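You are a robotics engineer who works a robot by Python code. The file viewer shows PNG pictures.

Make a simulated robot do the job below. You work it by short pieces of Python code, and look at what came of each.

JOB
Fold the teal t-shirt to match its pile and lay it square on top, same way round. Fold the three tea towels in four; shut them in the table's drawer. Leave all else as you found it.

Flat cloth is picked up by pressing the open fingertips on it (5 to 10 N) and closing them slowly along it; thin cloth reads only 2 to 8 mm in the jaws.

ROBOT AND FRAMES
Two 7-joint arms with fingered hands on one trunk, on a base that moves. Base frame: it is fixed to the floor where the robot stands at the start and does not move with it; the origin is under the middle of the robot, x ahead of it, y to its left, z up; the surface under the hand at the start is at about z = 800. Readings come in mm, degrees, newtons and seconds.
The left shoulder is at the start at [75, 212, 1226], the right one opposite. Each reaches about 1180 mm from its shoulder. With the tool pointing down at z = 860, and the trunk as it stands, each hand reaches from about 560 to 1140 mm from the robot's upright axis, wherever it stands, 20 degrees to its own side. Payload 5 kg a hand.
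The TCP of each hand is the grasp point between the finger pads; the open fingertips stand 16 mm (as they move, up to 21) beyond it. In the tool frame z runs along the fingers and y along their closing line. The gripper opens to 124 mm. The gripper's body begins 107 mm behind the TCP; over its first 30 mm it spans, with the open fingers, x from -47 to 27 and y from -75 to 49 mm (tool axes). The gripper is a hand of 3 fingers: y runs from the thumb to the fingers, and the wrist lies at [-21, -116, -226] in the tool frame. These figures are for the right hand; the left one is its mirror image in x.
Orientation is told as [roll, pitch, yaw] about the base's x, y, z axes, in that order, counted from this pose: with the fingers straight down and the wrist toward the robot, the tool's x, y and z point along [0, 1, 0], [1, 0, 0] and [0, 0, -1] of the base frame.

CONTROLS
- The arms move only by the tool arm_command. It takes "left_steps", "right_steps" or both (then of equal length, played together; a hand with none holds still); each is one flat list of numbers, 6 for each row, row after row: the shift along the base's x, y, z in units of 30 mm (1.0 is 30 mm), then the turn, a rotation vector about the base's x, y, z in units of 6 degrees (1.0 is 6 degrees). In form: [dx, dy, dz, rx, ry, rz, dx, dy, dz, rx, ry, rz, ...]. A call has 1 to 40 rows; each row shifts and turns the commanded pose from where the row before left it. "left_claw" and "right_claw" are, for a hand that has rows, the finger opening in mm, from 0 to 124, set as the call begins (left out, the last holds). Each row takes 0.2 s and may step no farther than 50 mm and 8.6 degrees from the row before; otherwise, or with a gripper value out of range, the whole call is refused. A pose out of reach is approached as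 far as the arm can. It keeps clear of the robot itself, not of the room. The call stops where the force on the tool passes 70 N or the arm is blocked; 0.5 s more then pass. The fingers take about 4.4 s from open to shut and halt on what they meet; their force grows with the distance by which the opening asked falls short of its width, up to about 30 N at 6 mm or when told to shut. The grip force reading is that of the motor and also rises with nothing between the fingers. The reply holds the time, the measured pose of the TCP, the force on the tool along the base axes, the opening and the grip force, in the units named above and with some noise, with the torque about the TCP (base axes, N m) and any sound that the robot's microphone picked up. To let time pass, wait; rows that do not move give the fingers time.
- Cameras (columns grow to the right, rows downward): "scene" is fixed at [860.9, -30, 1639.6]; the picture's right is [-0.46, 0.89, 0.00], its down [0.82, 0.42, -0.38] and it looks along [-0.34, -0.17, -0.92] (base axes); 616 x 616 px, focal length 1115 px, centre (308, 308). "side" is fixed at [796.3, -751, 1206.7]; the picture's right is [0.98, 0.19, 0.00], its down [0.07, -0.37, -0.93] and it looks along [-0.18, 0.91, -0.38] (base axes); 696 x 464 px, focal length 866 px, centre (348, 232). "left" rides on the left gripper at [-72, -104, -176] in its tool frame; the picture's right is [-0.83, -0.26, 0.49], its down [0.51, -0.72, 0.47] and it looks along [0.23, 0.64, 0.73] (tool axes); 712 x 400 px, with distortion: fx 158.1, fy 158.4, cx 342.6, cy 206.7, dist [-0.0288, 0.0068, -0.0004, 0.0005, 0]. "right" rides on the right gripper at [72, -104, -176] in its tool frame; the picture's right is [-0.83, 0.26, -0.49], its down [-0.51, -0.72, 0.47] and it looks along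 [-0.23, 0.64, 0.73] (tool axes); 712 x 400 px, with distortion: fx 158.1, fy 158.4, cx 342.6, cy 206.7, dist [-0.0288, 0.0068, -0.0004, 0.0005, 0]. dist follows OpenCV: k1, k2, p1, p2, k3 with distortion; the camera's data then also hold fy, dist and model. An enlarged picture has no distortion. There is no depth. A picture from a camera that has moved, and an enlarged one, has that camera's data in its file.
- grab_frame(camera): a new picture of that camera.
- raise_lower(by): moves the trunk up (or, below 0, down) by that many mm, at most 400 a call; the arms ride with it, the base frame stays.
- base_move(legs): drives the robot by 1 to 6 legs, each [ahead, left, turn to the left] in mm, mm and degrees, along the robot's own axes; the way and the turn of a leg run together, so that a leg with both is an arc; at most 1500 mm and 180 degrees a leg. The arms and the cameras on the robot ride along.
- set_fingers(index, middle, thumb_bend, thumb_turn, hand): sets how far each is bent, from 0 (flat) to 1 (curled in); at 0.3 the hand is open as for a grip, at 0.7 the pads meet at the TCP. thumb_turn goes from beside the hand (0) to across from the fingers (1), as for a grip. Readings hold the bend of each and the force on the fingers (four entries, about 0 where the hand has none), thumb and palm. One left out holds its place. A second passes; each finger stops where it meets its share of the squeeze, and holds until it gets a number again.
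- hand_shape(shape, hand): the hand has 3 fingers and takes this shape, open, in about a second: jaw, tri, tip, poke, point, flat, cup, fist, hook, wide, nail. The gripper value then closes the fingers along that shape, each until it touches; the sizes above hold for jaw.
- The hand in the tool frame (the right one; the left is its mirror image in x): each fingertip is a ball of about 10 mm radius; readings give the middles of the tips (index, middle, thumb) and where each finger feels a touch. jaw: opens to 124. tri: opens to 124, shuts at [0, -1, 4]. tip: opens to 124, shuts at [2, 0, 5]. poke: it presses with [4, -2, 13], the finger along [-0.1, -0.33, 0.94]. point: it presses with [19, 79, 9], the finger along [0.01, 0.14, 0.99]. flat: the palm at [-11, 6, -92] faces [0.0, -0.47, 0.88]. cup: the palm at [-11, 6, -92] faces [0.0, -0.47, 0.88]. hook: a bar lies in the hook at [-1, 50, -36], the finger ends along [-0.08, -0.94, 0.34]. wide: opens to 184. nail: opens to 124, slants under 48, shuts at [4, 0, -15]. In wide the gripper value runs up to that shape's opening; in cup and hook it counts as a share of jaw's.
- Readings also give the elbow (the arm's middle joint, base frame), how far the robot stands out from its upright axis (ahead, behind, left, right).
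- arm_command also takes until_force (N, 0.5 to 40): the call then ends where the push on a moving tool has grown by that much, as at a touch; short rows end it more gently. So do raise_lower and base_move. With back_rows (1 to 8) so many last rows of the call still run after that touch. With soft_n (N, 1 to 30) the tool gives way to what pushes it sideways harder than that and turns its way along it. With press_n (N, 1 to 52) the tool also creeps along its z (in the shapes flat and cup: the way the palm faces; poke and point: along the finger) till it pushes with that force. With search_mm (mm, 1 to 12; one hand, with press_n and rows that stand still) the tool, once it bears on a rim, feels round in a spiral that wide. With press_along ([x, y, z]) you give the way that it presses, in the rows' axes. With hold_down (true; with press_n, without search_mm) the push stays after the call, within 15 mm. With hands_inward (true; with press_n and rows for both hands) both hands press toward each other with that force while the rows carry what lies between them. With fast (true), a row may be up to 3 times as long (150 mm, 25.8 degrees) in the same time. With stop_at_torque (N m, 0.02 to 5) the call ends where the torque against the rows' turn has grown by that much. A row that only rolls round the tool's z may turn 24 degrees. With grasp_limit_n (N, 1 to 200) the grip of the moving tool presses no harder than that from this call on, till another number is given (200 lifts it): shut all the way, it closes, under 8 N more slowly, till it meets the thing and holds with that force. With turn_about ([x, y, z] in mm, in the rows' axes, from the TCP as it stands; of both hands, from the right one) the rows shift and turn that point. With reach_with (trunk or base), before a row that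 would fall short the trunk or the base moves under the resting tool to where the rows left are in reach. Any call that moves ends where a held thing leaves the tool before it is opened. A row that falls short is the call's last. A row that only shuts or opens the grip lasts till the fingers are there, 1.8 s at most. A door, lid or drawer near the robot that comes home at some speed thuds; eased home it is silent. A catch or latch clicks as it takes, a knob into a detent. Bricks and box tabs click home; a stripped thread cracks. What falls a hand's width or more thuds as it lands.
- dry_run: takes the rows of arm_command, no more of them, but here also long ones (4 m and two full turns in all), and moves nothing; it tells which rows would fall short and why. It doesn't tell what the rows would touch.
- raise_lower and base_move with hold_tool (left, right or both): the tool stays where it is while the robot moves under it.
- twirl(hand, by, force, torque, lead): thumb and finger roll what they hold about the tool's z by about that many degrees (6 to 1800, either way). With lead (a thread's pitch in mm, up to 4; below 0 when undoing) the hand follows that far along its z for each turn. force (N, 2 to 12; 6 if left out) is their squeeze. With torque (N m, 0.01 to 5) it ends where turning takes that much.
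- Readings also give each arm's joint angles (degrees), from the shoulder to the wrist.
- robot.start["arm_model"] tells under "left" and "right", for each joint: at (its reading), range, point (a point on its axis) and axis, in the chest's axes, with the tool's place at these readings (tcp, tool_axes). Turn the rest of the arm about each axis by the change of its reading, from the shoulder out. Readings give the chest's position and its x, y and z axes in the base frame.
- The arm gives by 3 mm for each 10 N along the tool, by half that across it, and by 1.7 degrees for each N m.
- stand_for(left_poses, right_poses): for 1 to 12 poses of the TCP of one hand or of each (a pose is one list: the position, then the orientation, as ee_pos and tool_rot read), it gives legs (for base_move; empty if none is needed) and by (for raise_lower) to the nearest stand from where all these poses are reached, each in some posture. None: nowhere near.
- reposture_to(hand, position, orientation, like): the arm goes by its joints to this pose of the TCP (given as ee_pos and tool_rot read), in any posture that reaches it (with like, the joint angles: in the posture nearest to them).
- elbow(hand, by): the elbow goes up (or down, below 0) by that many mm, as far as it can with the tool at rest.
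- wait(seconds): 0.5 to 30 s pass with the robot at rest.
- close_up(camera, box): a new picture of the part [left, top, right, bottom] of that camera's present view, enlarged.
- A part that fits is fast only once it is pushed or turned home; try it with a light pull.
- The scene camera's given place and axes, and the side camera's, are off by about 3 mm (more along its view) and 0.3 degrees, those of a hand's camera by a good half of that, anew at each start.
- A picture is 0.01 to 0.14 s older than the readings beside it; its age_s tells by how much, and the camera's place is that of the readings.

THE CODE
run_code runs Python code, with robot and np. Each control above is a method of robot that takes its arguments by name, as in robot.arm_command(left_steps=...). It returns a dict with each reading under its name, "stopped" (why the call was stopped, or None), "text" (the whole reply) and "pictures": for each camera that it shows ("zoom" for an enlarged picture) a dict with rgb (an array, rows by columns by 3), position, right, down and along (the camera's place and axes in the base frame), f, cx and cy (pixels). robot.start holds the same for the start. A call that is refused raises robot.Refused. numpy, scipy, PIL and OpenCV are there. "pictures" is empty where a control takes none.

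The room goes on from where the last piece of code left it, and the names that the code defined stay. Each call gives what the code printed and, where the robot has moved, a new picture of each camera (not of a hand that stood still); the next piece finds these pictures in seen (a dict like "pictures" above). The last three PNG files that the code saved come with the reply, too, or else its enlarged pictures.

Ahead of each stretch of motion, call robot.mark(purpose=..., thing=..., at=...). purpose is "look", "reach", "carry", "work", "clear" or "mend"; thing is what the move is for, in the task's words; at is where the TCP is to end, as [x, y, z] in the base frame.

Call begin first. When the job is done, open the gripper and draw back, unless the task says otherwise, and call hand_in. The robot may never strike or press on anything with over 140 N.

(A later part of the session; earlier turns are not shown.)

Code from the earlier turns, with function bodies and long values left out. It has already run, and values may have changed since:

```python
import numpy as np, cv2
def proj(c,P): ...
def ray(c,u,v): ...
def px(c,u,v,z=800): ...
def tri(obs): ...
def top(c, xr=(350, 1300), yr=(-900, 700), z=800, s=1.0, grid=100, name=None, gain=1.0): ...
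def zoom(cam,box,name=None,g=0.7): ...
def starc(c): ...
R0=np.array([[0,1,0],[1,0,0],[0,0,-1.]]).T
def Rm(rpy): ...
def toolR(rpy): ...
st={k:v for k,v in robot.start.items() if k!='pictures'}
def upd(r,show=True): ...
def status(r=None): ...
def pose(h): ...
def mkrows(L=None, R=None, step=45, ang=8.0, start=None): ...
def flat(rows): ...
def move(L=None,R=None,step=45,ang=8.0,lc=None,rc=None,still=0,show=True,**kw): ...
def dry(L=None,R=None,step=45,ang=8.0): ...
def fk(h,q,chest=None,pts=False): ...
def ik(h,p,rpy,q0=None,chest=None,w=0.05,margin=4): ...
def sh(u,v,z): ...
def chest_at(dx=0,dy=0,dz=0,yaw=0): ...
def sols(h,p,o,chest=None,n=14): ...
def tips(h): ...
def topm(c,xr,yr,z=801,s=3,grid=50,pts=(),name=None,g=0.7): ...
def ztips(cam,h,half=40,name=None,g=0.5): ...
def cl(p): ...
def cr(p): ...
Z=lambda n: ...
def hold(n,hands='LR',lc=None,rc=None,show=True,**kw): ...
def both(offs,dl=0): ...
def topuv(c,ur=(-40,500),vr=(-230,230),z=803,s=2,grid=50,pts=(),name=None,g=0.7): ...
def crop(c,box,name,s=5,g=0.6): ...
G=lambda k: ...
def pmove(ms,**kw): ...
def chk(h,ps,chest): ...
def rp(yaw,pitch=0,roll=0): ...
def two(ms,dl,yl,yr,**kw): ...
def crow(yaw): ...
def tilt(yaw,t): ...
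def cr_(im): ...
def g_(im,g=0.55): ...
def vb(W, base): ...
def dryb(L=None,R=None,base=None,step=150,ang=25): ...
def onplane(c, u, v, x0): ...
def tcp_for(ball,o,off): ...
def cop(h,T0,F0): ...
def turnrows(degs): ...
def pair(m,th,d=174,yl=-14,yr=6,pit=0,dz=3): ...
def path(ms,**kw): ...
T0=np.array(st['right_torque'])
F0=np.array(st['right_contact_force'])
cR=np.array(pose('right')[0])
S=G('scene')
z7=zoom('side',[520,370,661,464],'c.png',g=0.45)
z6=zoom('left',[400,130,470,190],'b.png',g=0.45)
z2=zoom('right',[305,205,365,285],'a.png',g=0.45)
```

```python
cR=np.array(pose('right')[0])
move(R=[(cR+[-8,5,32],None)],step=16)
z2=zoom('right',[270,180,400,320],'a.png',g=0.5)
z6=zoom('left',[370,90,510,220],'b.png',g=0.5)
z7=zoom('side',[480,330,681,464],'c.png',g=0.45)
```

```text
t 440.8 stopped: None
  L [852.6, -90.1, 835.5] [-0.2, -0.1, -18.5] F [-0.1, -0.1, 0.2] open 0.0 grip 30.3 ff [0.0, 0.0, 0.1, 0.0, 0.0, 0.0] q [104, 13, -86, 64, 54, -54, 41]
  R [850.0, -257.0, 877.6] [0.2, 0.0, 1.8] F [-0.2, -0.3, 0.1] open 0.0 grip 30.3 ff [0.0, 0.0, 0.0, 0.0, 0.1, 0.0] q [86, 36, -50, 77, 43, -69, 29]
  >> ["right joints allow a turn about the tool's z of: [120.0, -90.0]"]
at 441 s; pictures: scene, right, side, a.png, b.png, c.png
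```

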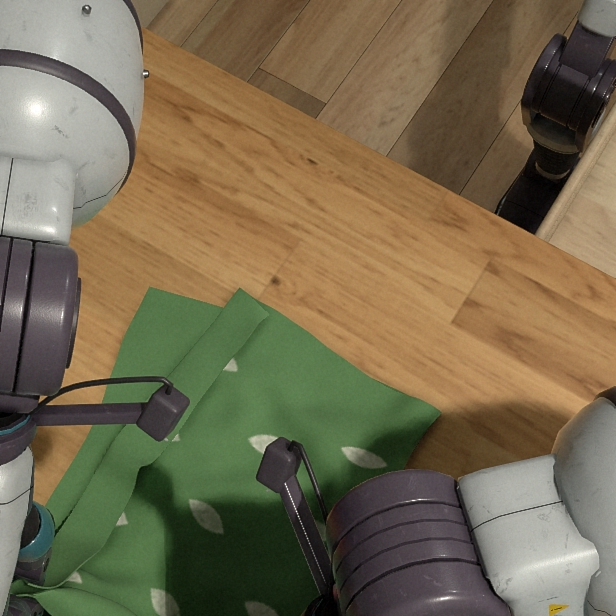

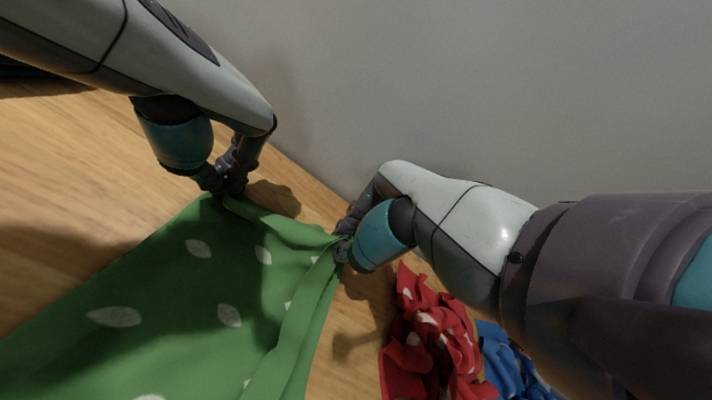

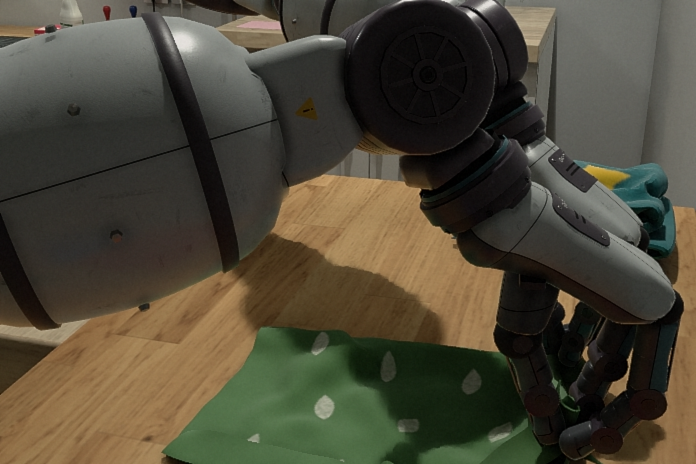

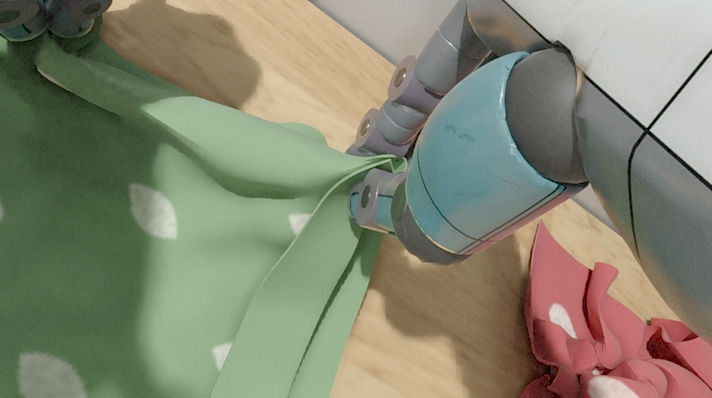

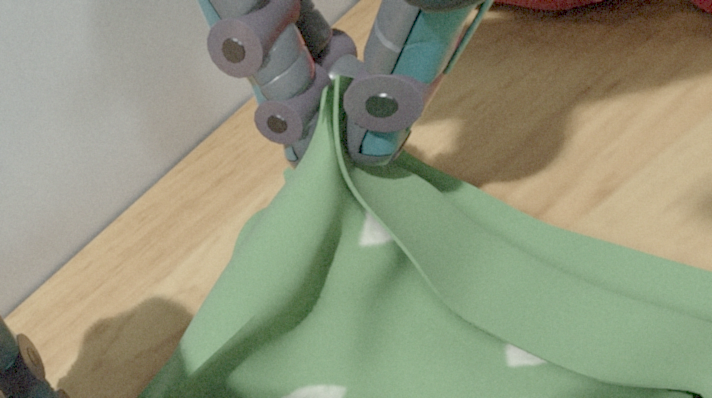

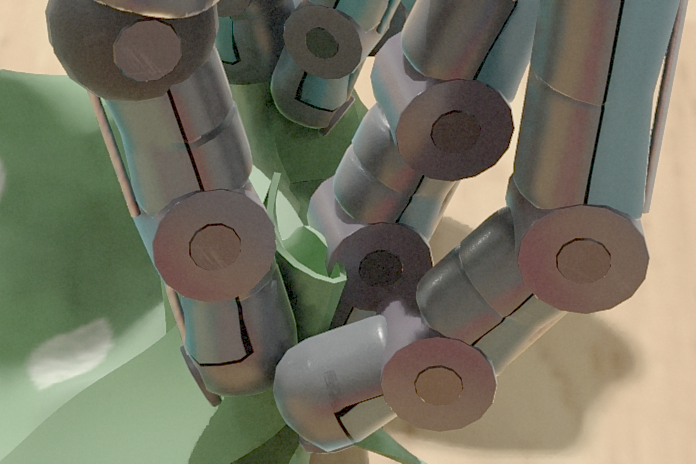

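```python
move(R=[([852,-262,845],tilt(1.5,2)),([852,-264,824],tilt(1.5,4))],step=[17,11],show=False)
hold(3,'R',press_n=4,show=False)
cR=np.array(pose('right')[0]); e=Rm([0,0,1.5]).apply([1,0,0])
move(R=[(cR,None),(cR+e*25,tilt(1.5,1.5))],rc=50,step=3,press_n=4,still=1,show=False)
cR=np.array(pose('right')[0])
move(R=[(cR+[0,0,14],None),(cR+[-35,-6,24],tilt(8,0))],step=18)
z2=zoom('right',[260,180,400,340],'a.png',g=0.5)
topm(z2,(730,940),(-330,-170),z=803,s=4,grid=10,name='b.png',g=0.5);
z6=zoom('left',[370,100,530,220],'c.png',g=0.5)
```

```text
>> ["right joints allow a turn about the tool's z of: [80.0, -80.0]"]
  >> ["right joints allow a turn about the tool's z of: [70.0, -70.0]"]
t 447.2 stopped: None
  L [852.5, -90.2, 835.8] [-0.2, -0.2, -18.5] F [-0.4, 0.0, 0.1] open 0.0 grip 30.3 ff [0.0, 0.0, 0.0, 0.0, 0.0, 0.0] q [104, 13, -86, 64, 54, -54, 41]
  R [840.4, -268.8, 844.8] [-0.5, 0.3, 7.8] F [-0.1, -0.3, 0.4] open 50.5 grip 0.1 ff [0.0, 0.0, 0.0, 0.0, 0.1, 0.1] q [84, 37, -50, 77, 46, -65, 21]
  >> ["right joints allow a turn about the tool's z of: [100.0, -80.0]"]
at 447 s; pictures: scene, right, side, a.png, b.png, c.png
```

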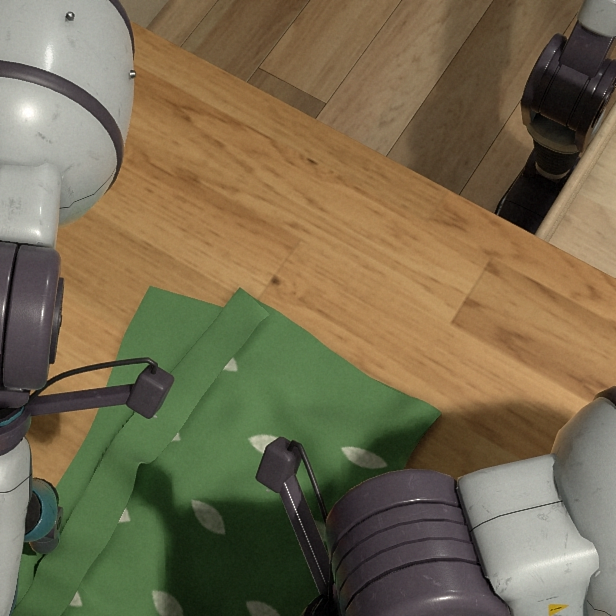

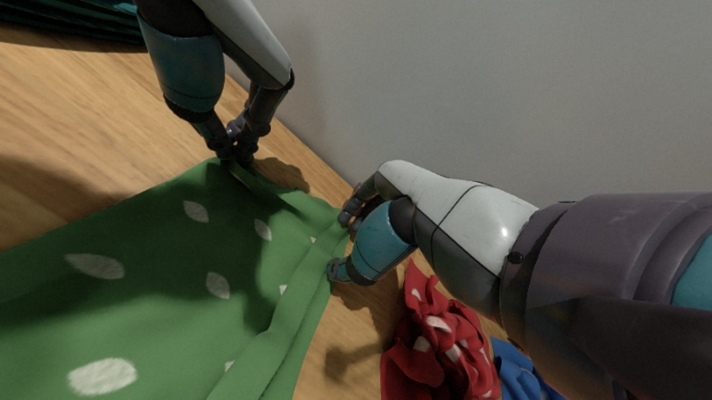

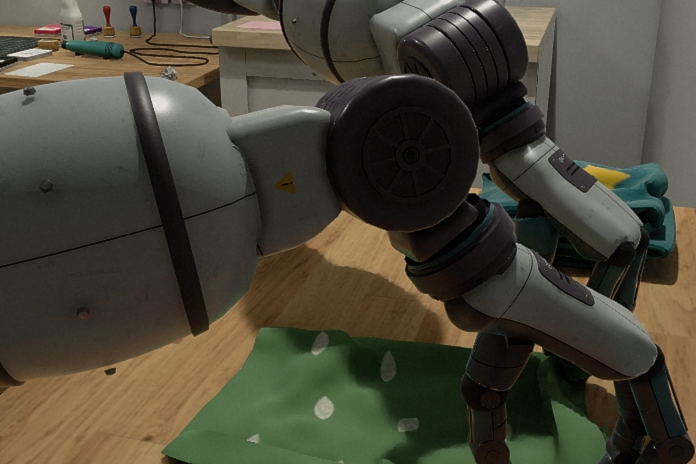

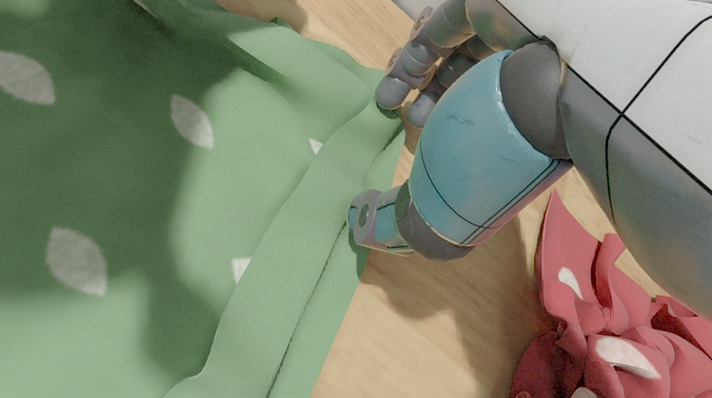

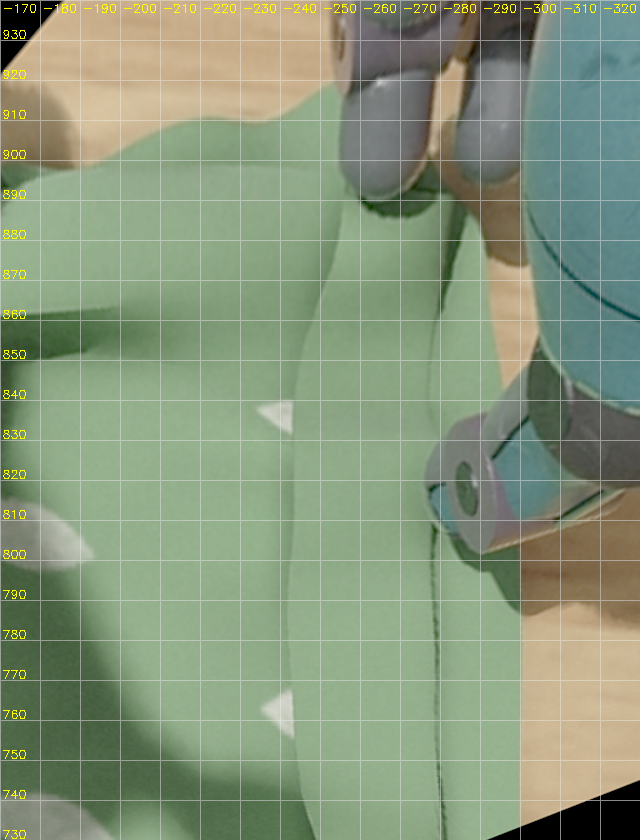

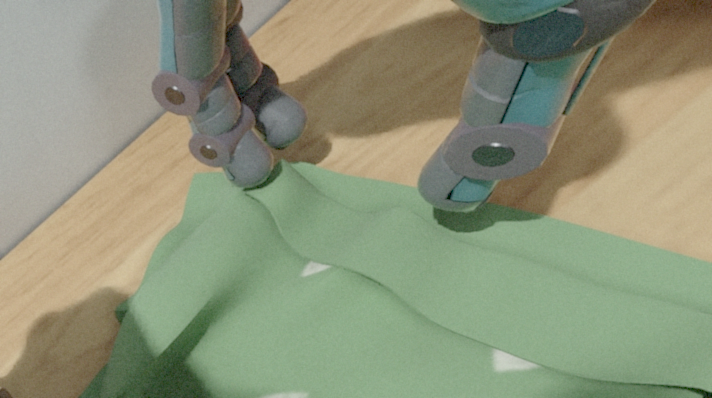

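```python
th=np.array([800,-290.])
def spread_pose(mid,t,z):
    d=np.array(mid)-th; L_=np.linalg.norm(d); yw=np.degrees(np.arctan2(d[1],d[0]))+np.degrees(4/L_)
    c=th+L_/2*np.array([np.cos(np.radians(yw)),np.sin(np.radians(yw))]); o=tilt(yw,t)
    c=c-(o.as_matrix()@R0@np.array([0,0,4.]))[:2]
    return (np.r_[c,z],o),L_-21
(p0,o0),op0=spread_pose([868,-263],-5,826); (p1,o1),op1=spread_pose([898,-258],-3.7,826); print(p0,op0,p1,op1)
move(R=[(p0+[0,0,12],o0),(p0,o0)],step=[20,8],still=1,show=False)
T0=np.array(st['right_torque']); F0=np.array(st['right_contact_force']); print(F0)
hold(4,'R',press_n=8); print(cop('right',T0,F0))
z2=zoom('right',[260,180,400,340],'a.png',g=0.5)
z6=zoom('left',[370,100,530,220],'c.png',g=0.5)
```

```text
[ 832.89500017 -274.80843058  826.        ] 52.16419889536138 [ 848.10038678 -272.20089007  826.        ] 82.09219175087898
  >> ["right joints allow a turn about the tool's z of: [160.0, -80.0]"]
[ 0.  -0.3  0.5]
t 449.8 stopped: None
  L [852.1, -90.0, 835.7] [-0.2, -0.2, -18.5] F [0.0, -0.2, 0.2] open 0.0 grip 30.0 ff [0.0, 0.0, 0.1, 0.0, 0.0, 0.0] q [104, 13, -86, 64, 54, -54, 41]
  R [834.1, -274.8, 823.7] [0.3, -4.6, 25.1] F [-0.3, -0.7, 7.0] open 50.0 grip 0.1 ff [0.1, 0.1, 0.1, 0.0, 0.0, 0.0] q [81, 40, -49, 75, 61, -54, -2]
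(-36.3, -1.6, array([-0.3, -0.4,  6.5]))
at 450 s; pictures: scene, right, side, a.png, c.png
```

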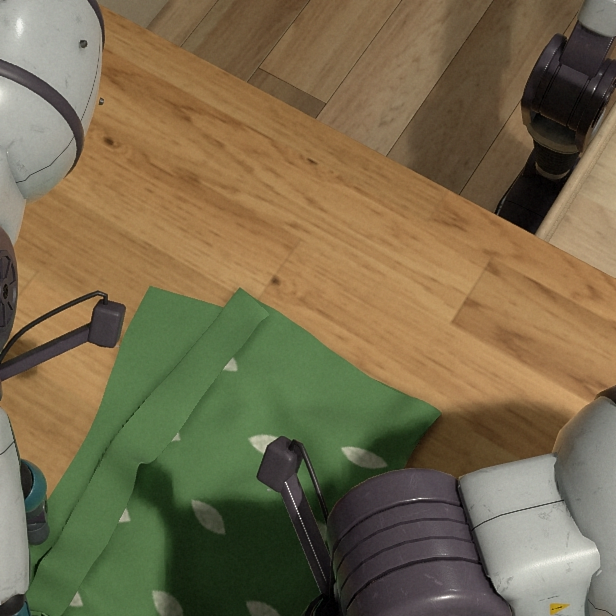

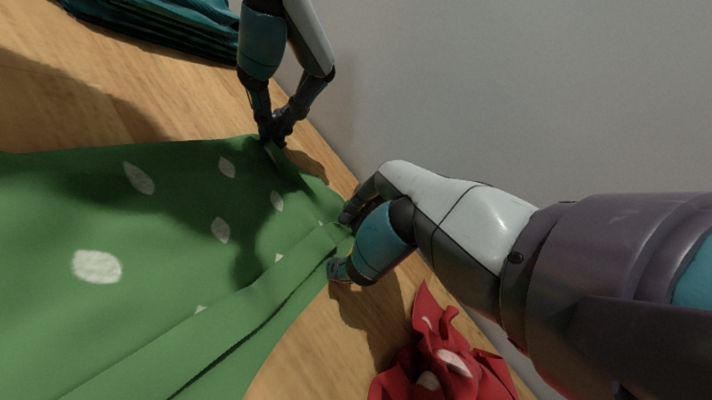

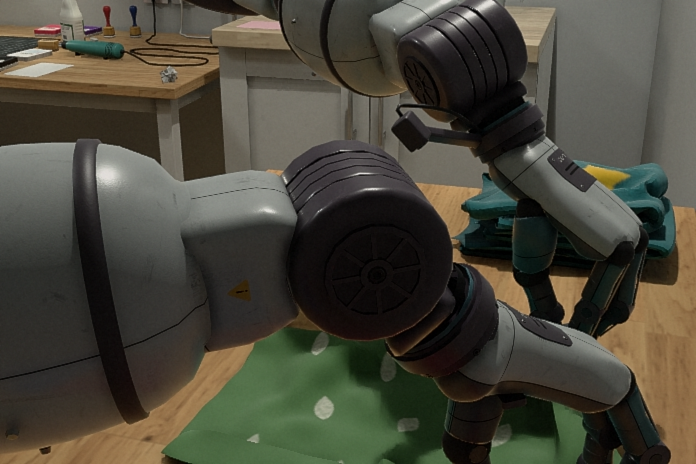

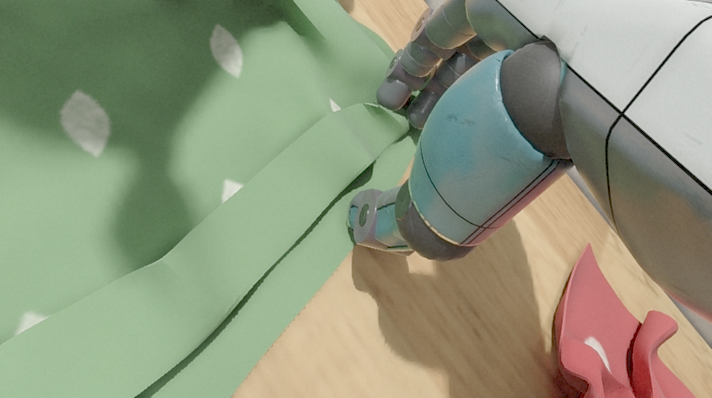

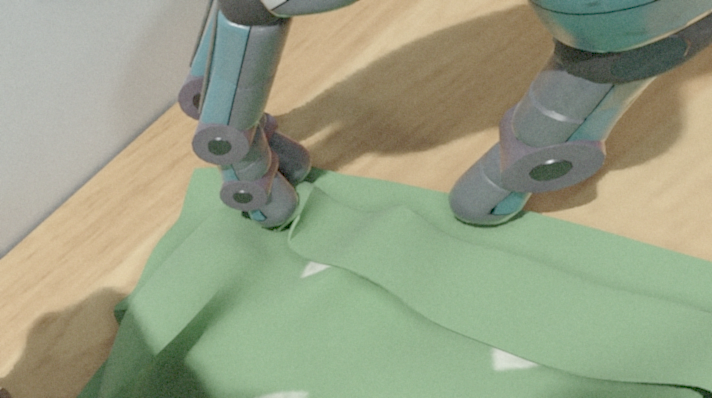

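```python
cR,oR_=pose('right')
move(R=[(None,tilt(25,-2.2))],still=2,press_n=8,show=False); c_=cop('right',T0,F0); print(c_,pose('right'))
if c_[0]<-24:
    move(R=[(None,tilt(25,-1.0))],still=2,press_n=8,show=False); c_=cop('right',T0,F0); print(c_,pose('right'))
cR,oR_=pose('right')
tt=float(np.degrees((Rm([0,0,-oR_[2]])*Rm(oR_)).as_rotvec()[1]))
move(R=[(cR,None),(cR+np.r_[(p1-p0)[:2],0],tilt(21.1,tt*0.7-0.3))],rc=80,step=3,press_n=8,still=2); print(cop('right',T0,F0))
z2=zoom('right',[260,160,400,340],'a.png',g=0.5)
z6=zoom('left',[350,100,530,220],'c.png',g=0.5)
S=G('scene'); topm(S,(450,900),(-400,20),z=803,s=2,name='b.png');
```

```text
>> ["right joints allow a turn about the tool's z of: [130.0, -70.0]"]
(-29.2, 4.4, array([-0.1,  0.4,  6. ])) (array([ 834.2, -274.4,  822.3]), array([-0.2, -2.6, 25. ]))
  >> ["right joints allow a turn about the tool's z of: [120.0, -70.0]"]
(-14.1, -5.1, array([-0.8,  0.1,  6.6])) (array([ 835.3, -274. ,  821.2]), array([ 0.3, -1.2, 25. ]))
t 454.7 stopped: None
  L [851.9, -90.1, 836.3] [-0.2, -0.2, -18.5] F [-0.2, -0.5, 0.1] open 0.0 grip 30.2 ff [0.1, 0.0, 0.0, 0.0, 0.0, 0.0] q [104, 13, -86, 64, 54, -54, 41]
  R [848.9, -271.6, 821.2] [0.1, -1.0, 20.9] F [-2.3, 0.0, 6.8] open 35.1 grip 0.4 ff [0.0, 0.0, 0.1, 0.1, 0.0, 0.0] q [84, 37, -50, 71, 58, -58, 2]
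  >> ["right joints allow a turn about the tool's z of: [110.0, -70.0]"]
(19.1, 1.2, array([-2.3,  0.3,  6.3]))
at 455 s; pictures: scene, right, side, a.png, c.png, b.png
```

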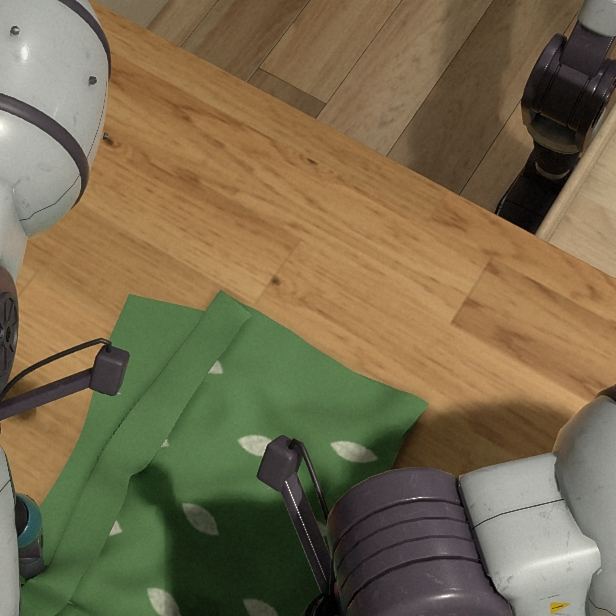

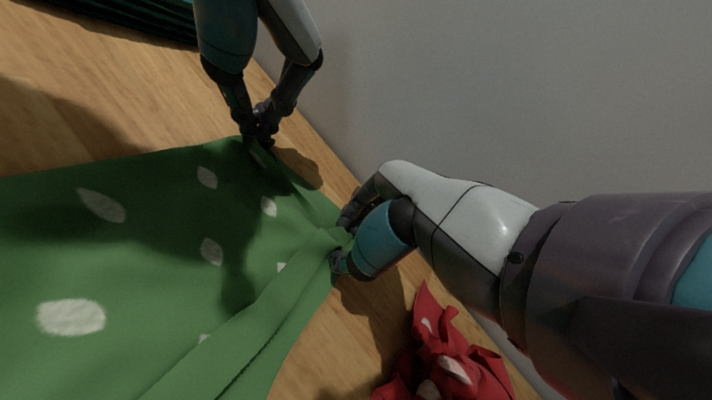

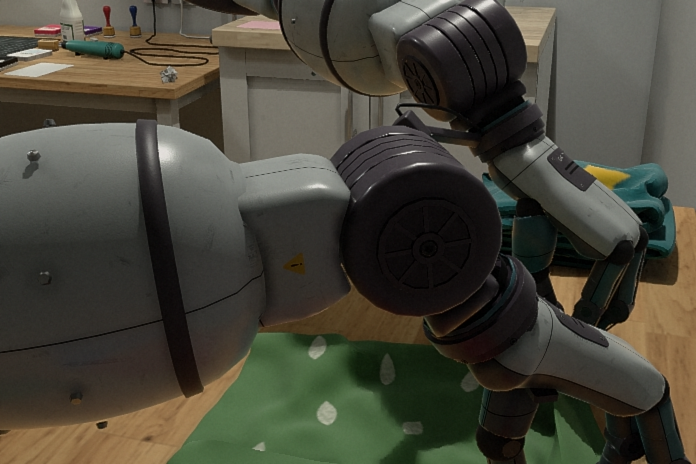

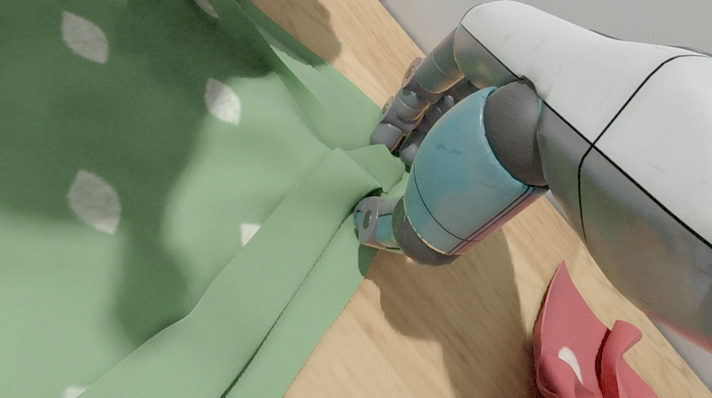

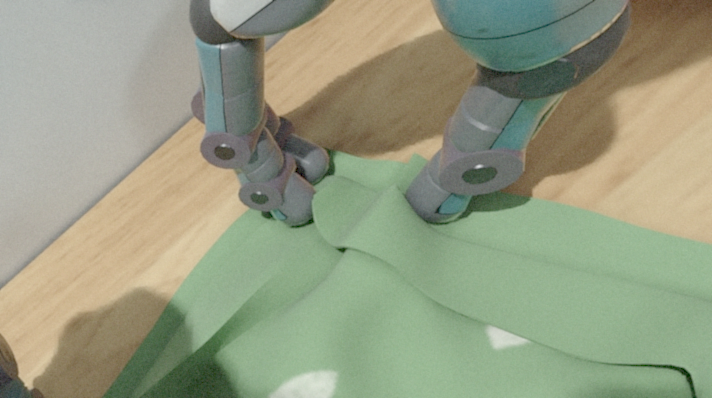

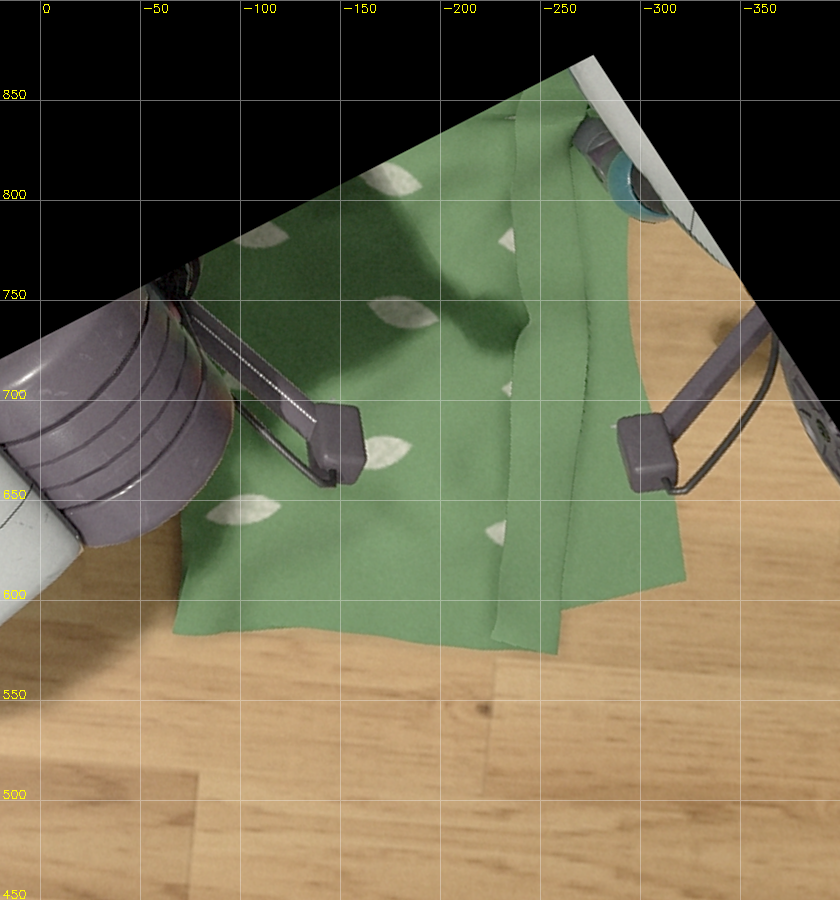

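```python
print({k:v for k,v in st.items() if k.startswith('right')})
print(st.get('text','')[-900:])
```

```text
{'right_ee_pos': [848.9, -271.6, 821.2], 'right_tool_rot': [0.1, -1.0, 20.9], 'right_contact_force': [-2.3, 0.0, 6.8], 'right_torque': [0.08, -0.07, 0.0], 'right_opening': 35.1, 'right_finger_force': 0.4, 'right_shape': 'jaw', 'right_bend': [0.6, 0.58, 0.59, 1.0], 'right_finger forces': [0.0, 0.0, 0.1, 0.1, 0.0, 0.0], 'right_fingertips': [[7.4, 24.7, 4.7], [-15.4, 29.6, 5.0], [0.0, -26.5, 2.8]], 'right_joint angles': [83.7, 36.7, -49.9, 70.8, 57.5, -58.0, 1.9], 'right_elbow': [326.9, -476.1, 1016.0], "right joints allow a turn about the tool's z of": [110.0, -70.0], 'right_mean force': [-2.63, -0.02, 8.7], 'right_touch': [[13.2, 27.3, 17.0], None, None]}
3.9, 13.1, -85.5, 63.8, 53.6, -54.4, 40.8]
left_elbow: [444.0, 285.1, 1108.2]
right_ee_pos: [848.9, -271.6, 821.2]
right_tool_rot: [0.1, -1.0, 20.9]
right_contact_force: [-2.3, 0.0, 6.8]
right_mean force: [-2.63, -0.02, 8.7]
right_torque: [0.08, -0.07, 0.0]
right_opening: 35.1
right_finger_force: 0.4
right_shape: jaw
right_bend: [0.6, 0.58, 0.59, 1.0]
right_finger forces: [0.0, 0.0, 0.1, 0.1, 0.0, 0.0]
right_fingertips: [[7.4, 24.7, 4.7], [-15.4, 29.6, 5.0], [0.0, -26.5, 2.8]]
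right_joint angles: [83.7, 36.7, -49.9, 70.8, 57.5, -58.0, 1.9]
right_elbow: [326.9, -476.1, 1016.0]
right joints allow a turn about the tool's z of: [110.0, -70.0]
trunk travel left (down, up): [-420.0, 144.0]
robot x, y, heading: [-92.2, -1.0, -0.1]
stands out: [1020.0, 260.0, 370.0, 570.0]
chest position: [-34.1, 0.3, 1233.9]
chest axes: [[0.8806, -0.0002, -0.4738], [0.0, 1.0, -0.0002], [0.4738, 0.0002, 0.8806]]
at 455 s; pictures: none, as the robot has not moved
```

```python
cR,oR_=pose('right')
move(R=[(cR+[0,0,1.5],tilt(21,-1.6))],still=2,press_n=3.5,show=False); print(cop('right',T0,F0),st['right_opening'])
hold(9,'R',rc=80,press_n=3.5); print(cop('right',T0,F0))
z2=zoom('right',[260,160,400,340],'a.png',g=0.5)
z6=zoom('left',[350,100,530,220],'c.png',g=0.5)
S=G('scene'); topm(S,(450,900),(-400,20),z=803,s=2,name='b.png');
```

```text
>> ["right joints allow a turn about the tool's z of: [110.0, -70.0]"]
(12.5, -8.7, array([-1.4,  0.4,  2.7])) 34.8
t 457.5 stopped: None
  L [852.4, -90.1, 835.8] [-0.2, -0.2, -18.5] F [-0.2, -0.4, 0.1] open 0.0 grip 29.9 ff [0.1, 0.0, 0.0, 0.1, 0.0, 0.0] q [104, 13, -86, 64, 54, -54, 41]
  R [849.4, -271.4, 821.5] [-0.3, -1.7, 20.9] F [-1.2, 0.1, 3.5] open 34.8 grip 0.4 ff [0.0, 0.0, 0.1, 0.1, 0.0, 0.0] q [83, 37, -50, 71, 57, -58, 2]
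(0.0, 0.0, array([-1.2,  0.4,  3. ]))
at 458 s; pictures: scene, side, a.png, c.png, b.png
```

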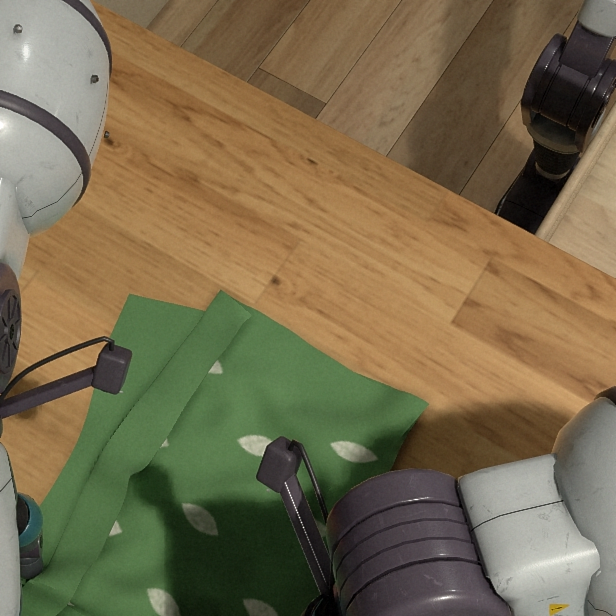

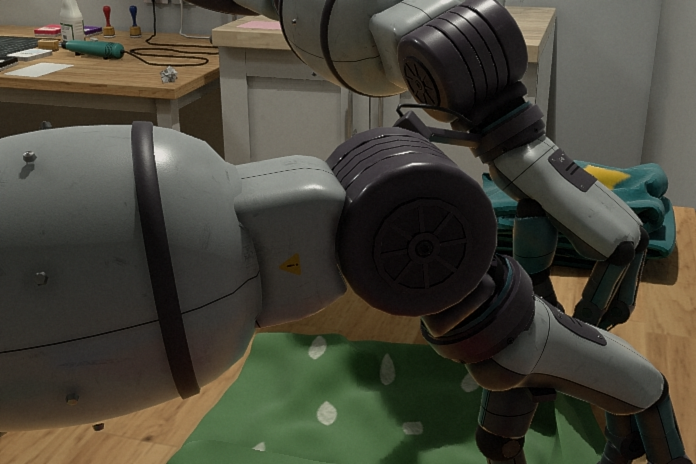

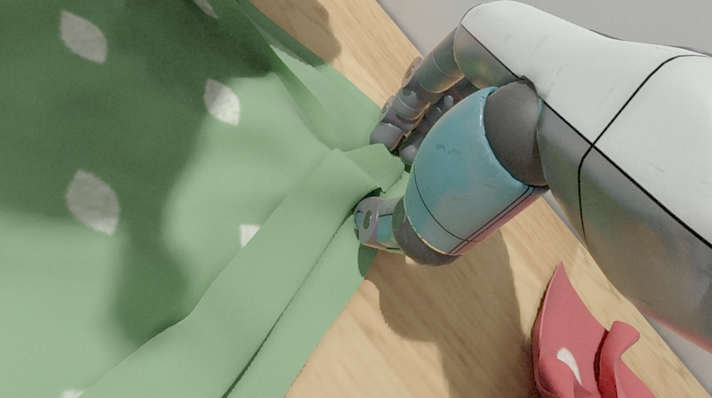

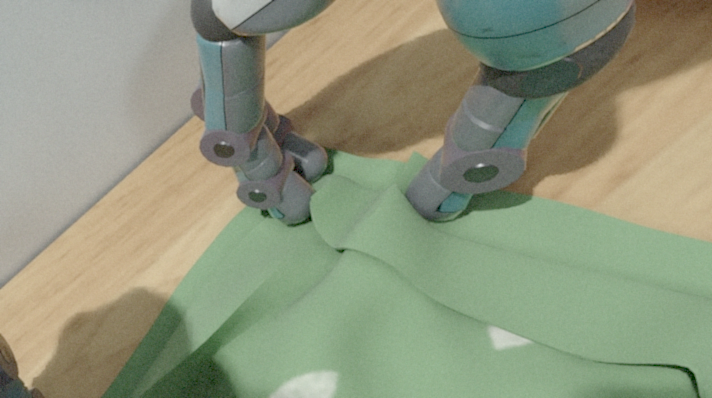

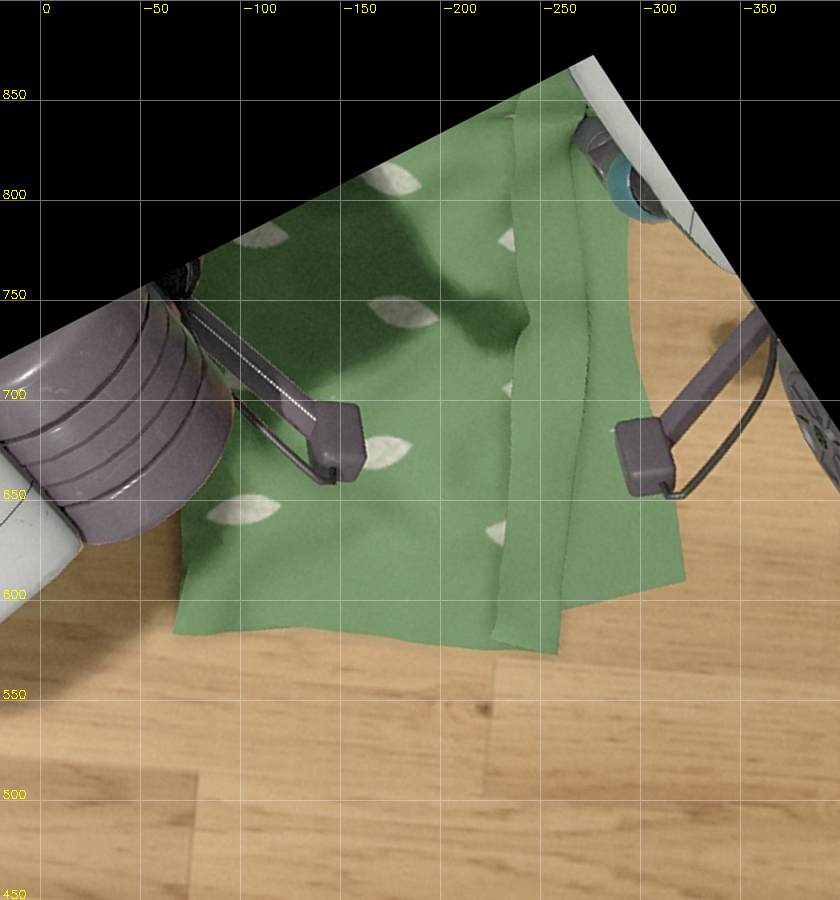

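```python
r=hold(9,'R',rc=75,press_n=3); print(cop('right',T0,F0)); print(r['text'][-400:])
z2=zoom('right',[260,160,400,340],'a.png',g=0.5)
z6=zoom('left',[350,100,530,220],'c.png',g=0.5)
z7=zoom('side',[500,330,696,464],'b.png',g=0.5)
```

```text
t 460.1 stopped: None
  L [852.6, -90.0, 835.5] [-0.2, -0.1, -18.5] F [-0.5, -0.2, 0.5] open 0.0 grip 29.9 ff [0.0, 0.0, 0.1, 0.0, 0.1, 0.0] q [104, 13, -86, 64, 54, -54, 41]
  R [849.8, -271.9, 821.4] [-0.3, -1.6, 20.9] F [0.8, 0.2, 3.6] open 44.3 grip 0.4 ff [0.1, 0.0, 0.0, 0.0, 0.0, 0.1] q [83, 37, -50, 71, 57, -58, 2]
(-24.5, -1.0, array([0.8, 0.5, 3.1]))
: [83.4, 37.0, -49.8, 71.3, 56.9, -57.6, 2.2]
right_elbow: [325.1, -477.1, 1014.9]
right joints allow a turn about the tool's z of: [110.0, -70.0]
trunk travel left (down, up): [-420.0, 144.0]
robot x, y, heading: [-92.2, -1.0, -0.1]
stands out: [1020.0, 260.0, 370.0, 570.0]
chest position: [-33.2, 0.1, 1233.8]
chest axes: [[0.8802, -0.0001, -0.4745], [0.0, 1.0, -0.0001], [0.4745, 0.0001, 0.8802]]
at 460 s; pictures: scene, right, side, a.png, c.png, b.png
```

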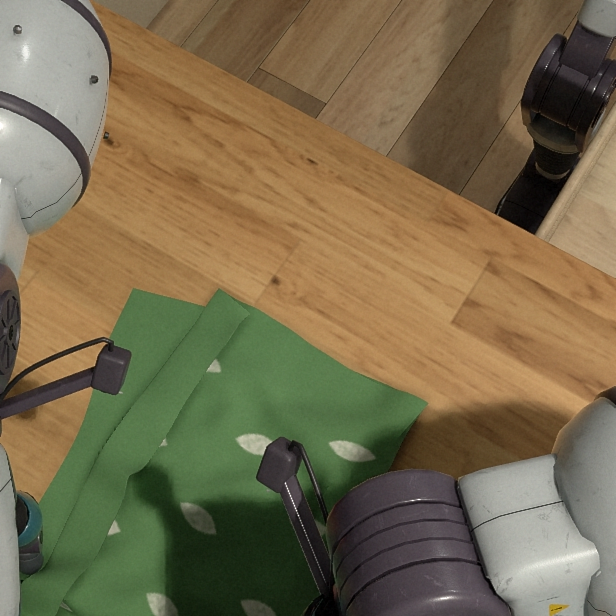

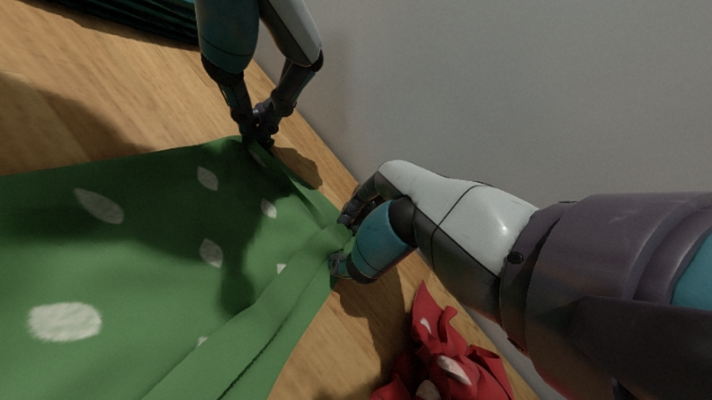

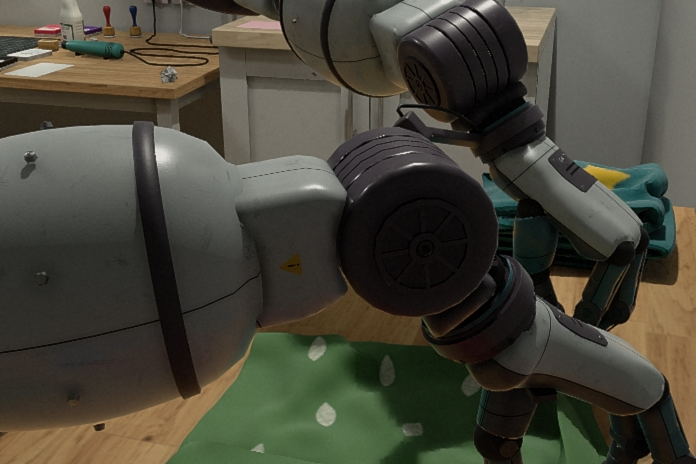

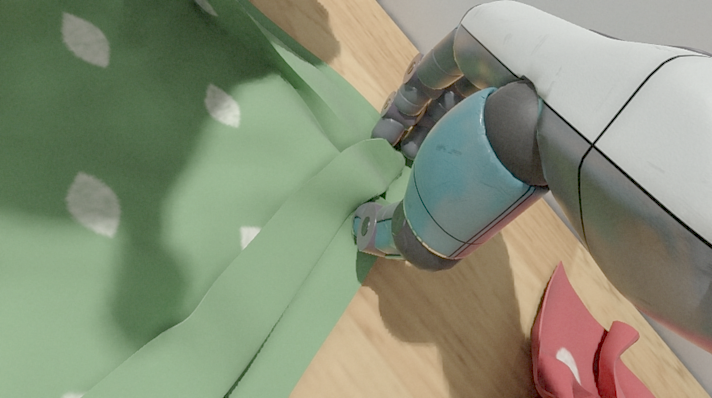

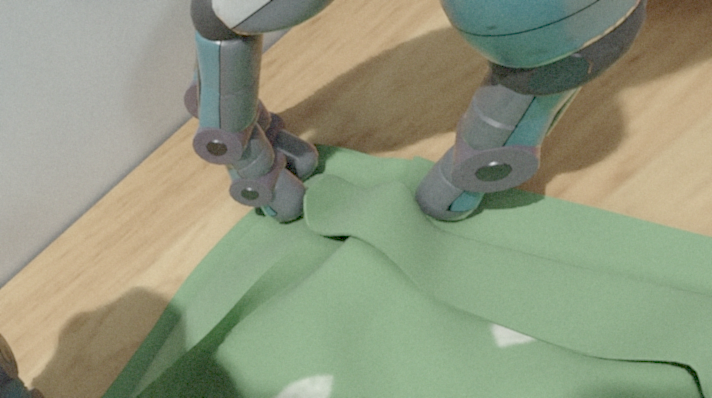

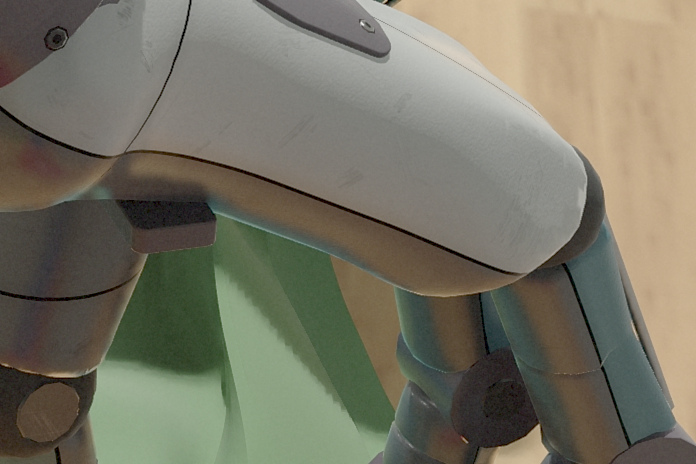

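```python
cL=np.array(pose('left')[0]); cR=np.array(pose('right')[0])
robot.mark(purpose="mend",thing="green tea towel's folded-back hem",at=[735,-112,816])
eL=Rm([0,0,-18.5]).apply([1,0,0])
move(L=[([cL[0],cL[1],824],None)],R=[(cR+[0,0,22],None)],step=12,show=False)
move(L=[([cL[0],cL[1],824],None),(np.r_[(cL+eL*22)[:2],823],None)],lc=44,step=3,show=False)
move(L=[(np.r_[(cL+eL*22)[:2],860],None),([745,-112,870],[0,0,-22])],R=[(cR+[-10,0,50],None),([850,-250,885],tilt(20,-10))],lc=110,rc=44,step=25,still=3)
S=G('scene'); topm(S,(450,900),(-400,20),z=803,s=2,name='b.png');
z2=zoom('right',[130,150,420,400],'a.png',g=0.5)
topm(G('right'),(560,960),(-380,-20),z=803,s=2,grid=25,name='c.png',g=0.55);
```

```text
>> ["left joints allow a turn about the tool's z of: [70.0, -90.0]", "right joints allow a turn about the tool's z of: [120.0, -70.0]", 'stopped in row 2 (right hand): the held thing left the tool; the commanded pose is now the measured one']
  >> ["left joints allow a turn about the tool's z of: [60.0, -70.0]"]
t 466.9 stopped: None
  L [744.7, -111.3, 870.3] [0.1, 0.0, -21.9] F [-0.1, -0.2, 0.1] open 110.4 grip 0.0 ff [0.1, 0.1, 0.1, 0.1, 0.0, 0.0] q [104, 20, -86, 86, 49, -63, 51]
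  R [849.4, -249.9, 885.2] [0.0, -9.9, 19.9] F [-0.4, -0.4, 0.4] open 42.7 grip 0.1 ff [0.0, 0.1, 0.0, 0.1, 0.0, 0.0] q [82, 39, -47, 80, 53, -55, 9]
  >> ["left joints allow a turn about the tool's z of: [120.0, -80.0]", "right joints allow a turn about the tool's z of: [120.0, -100.0]"]
at 467 s; pictures: scene, right, left, side, b.png, a.png, c.png
```

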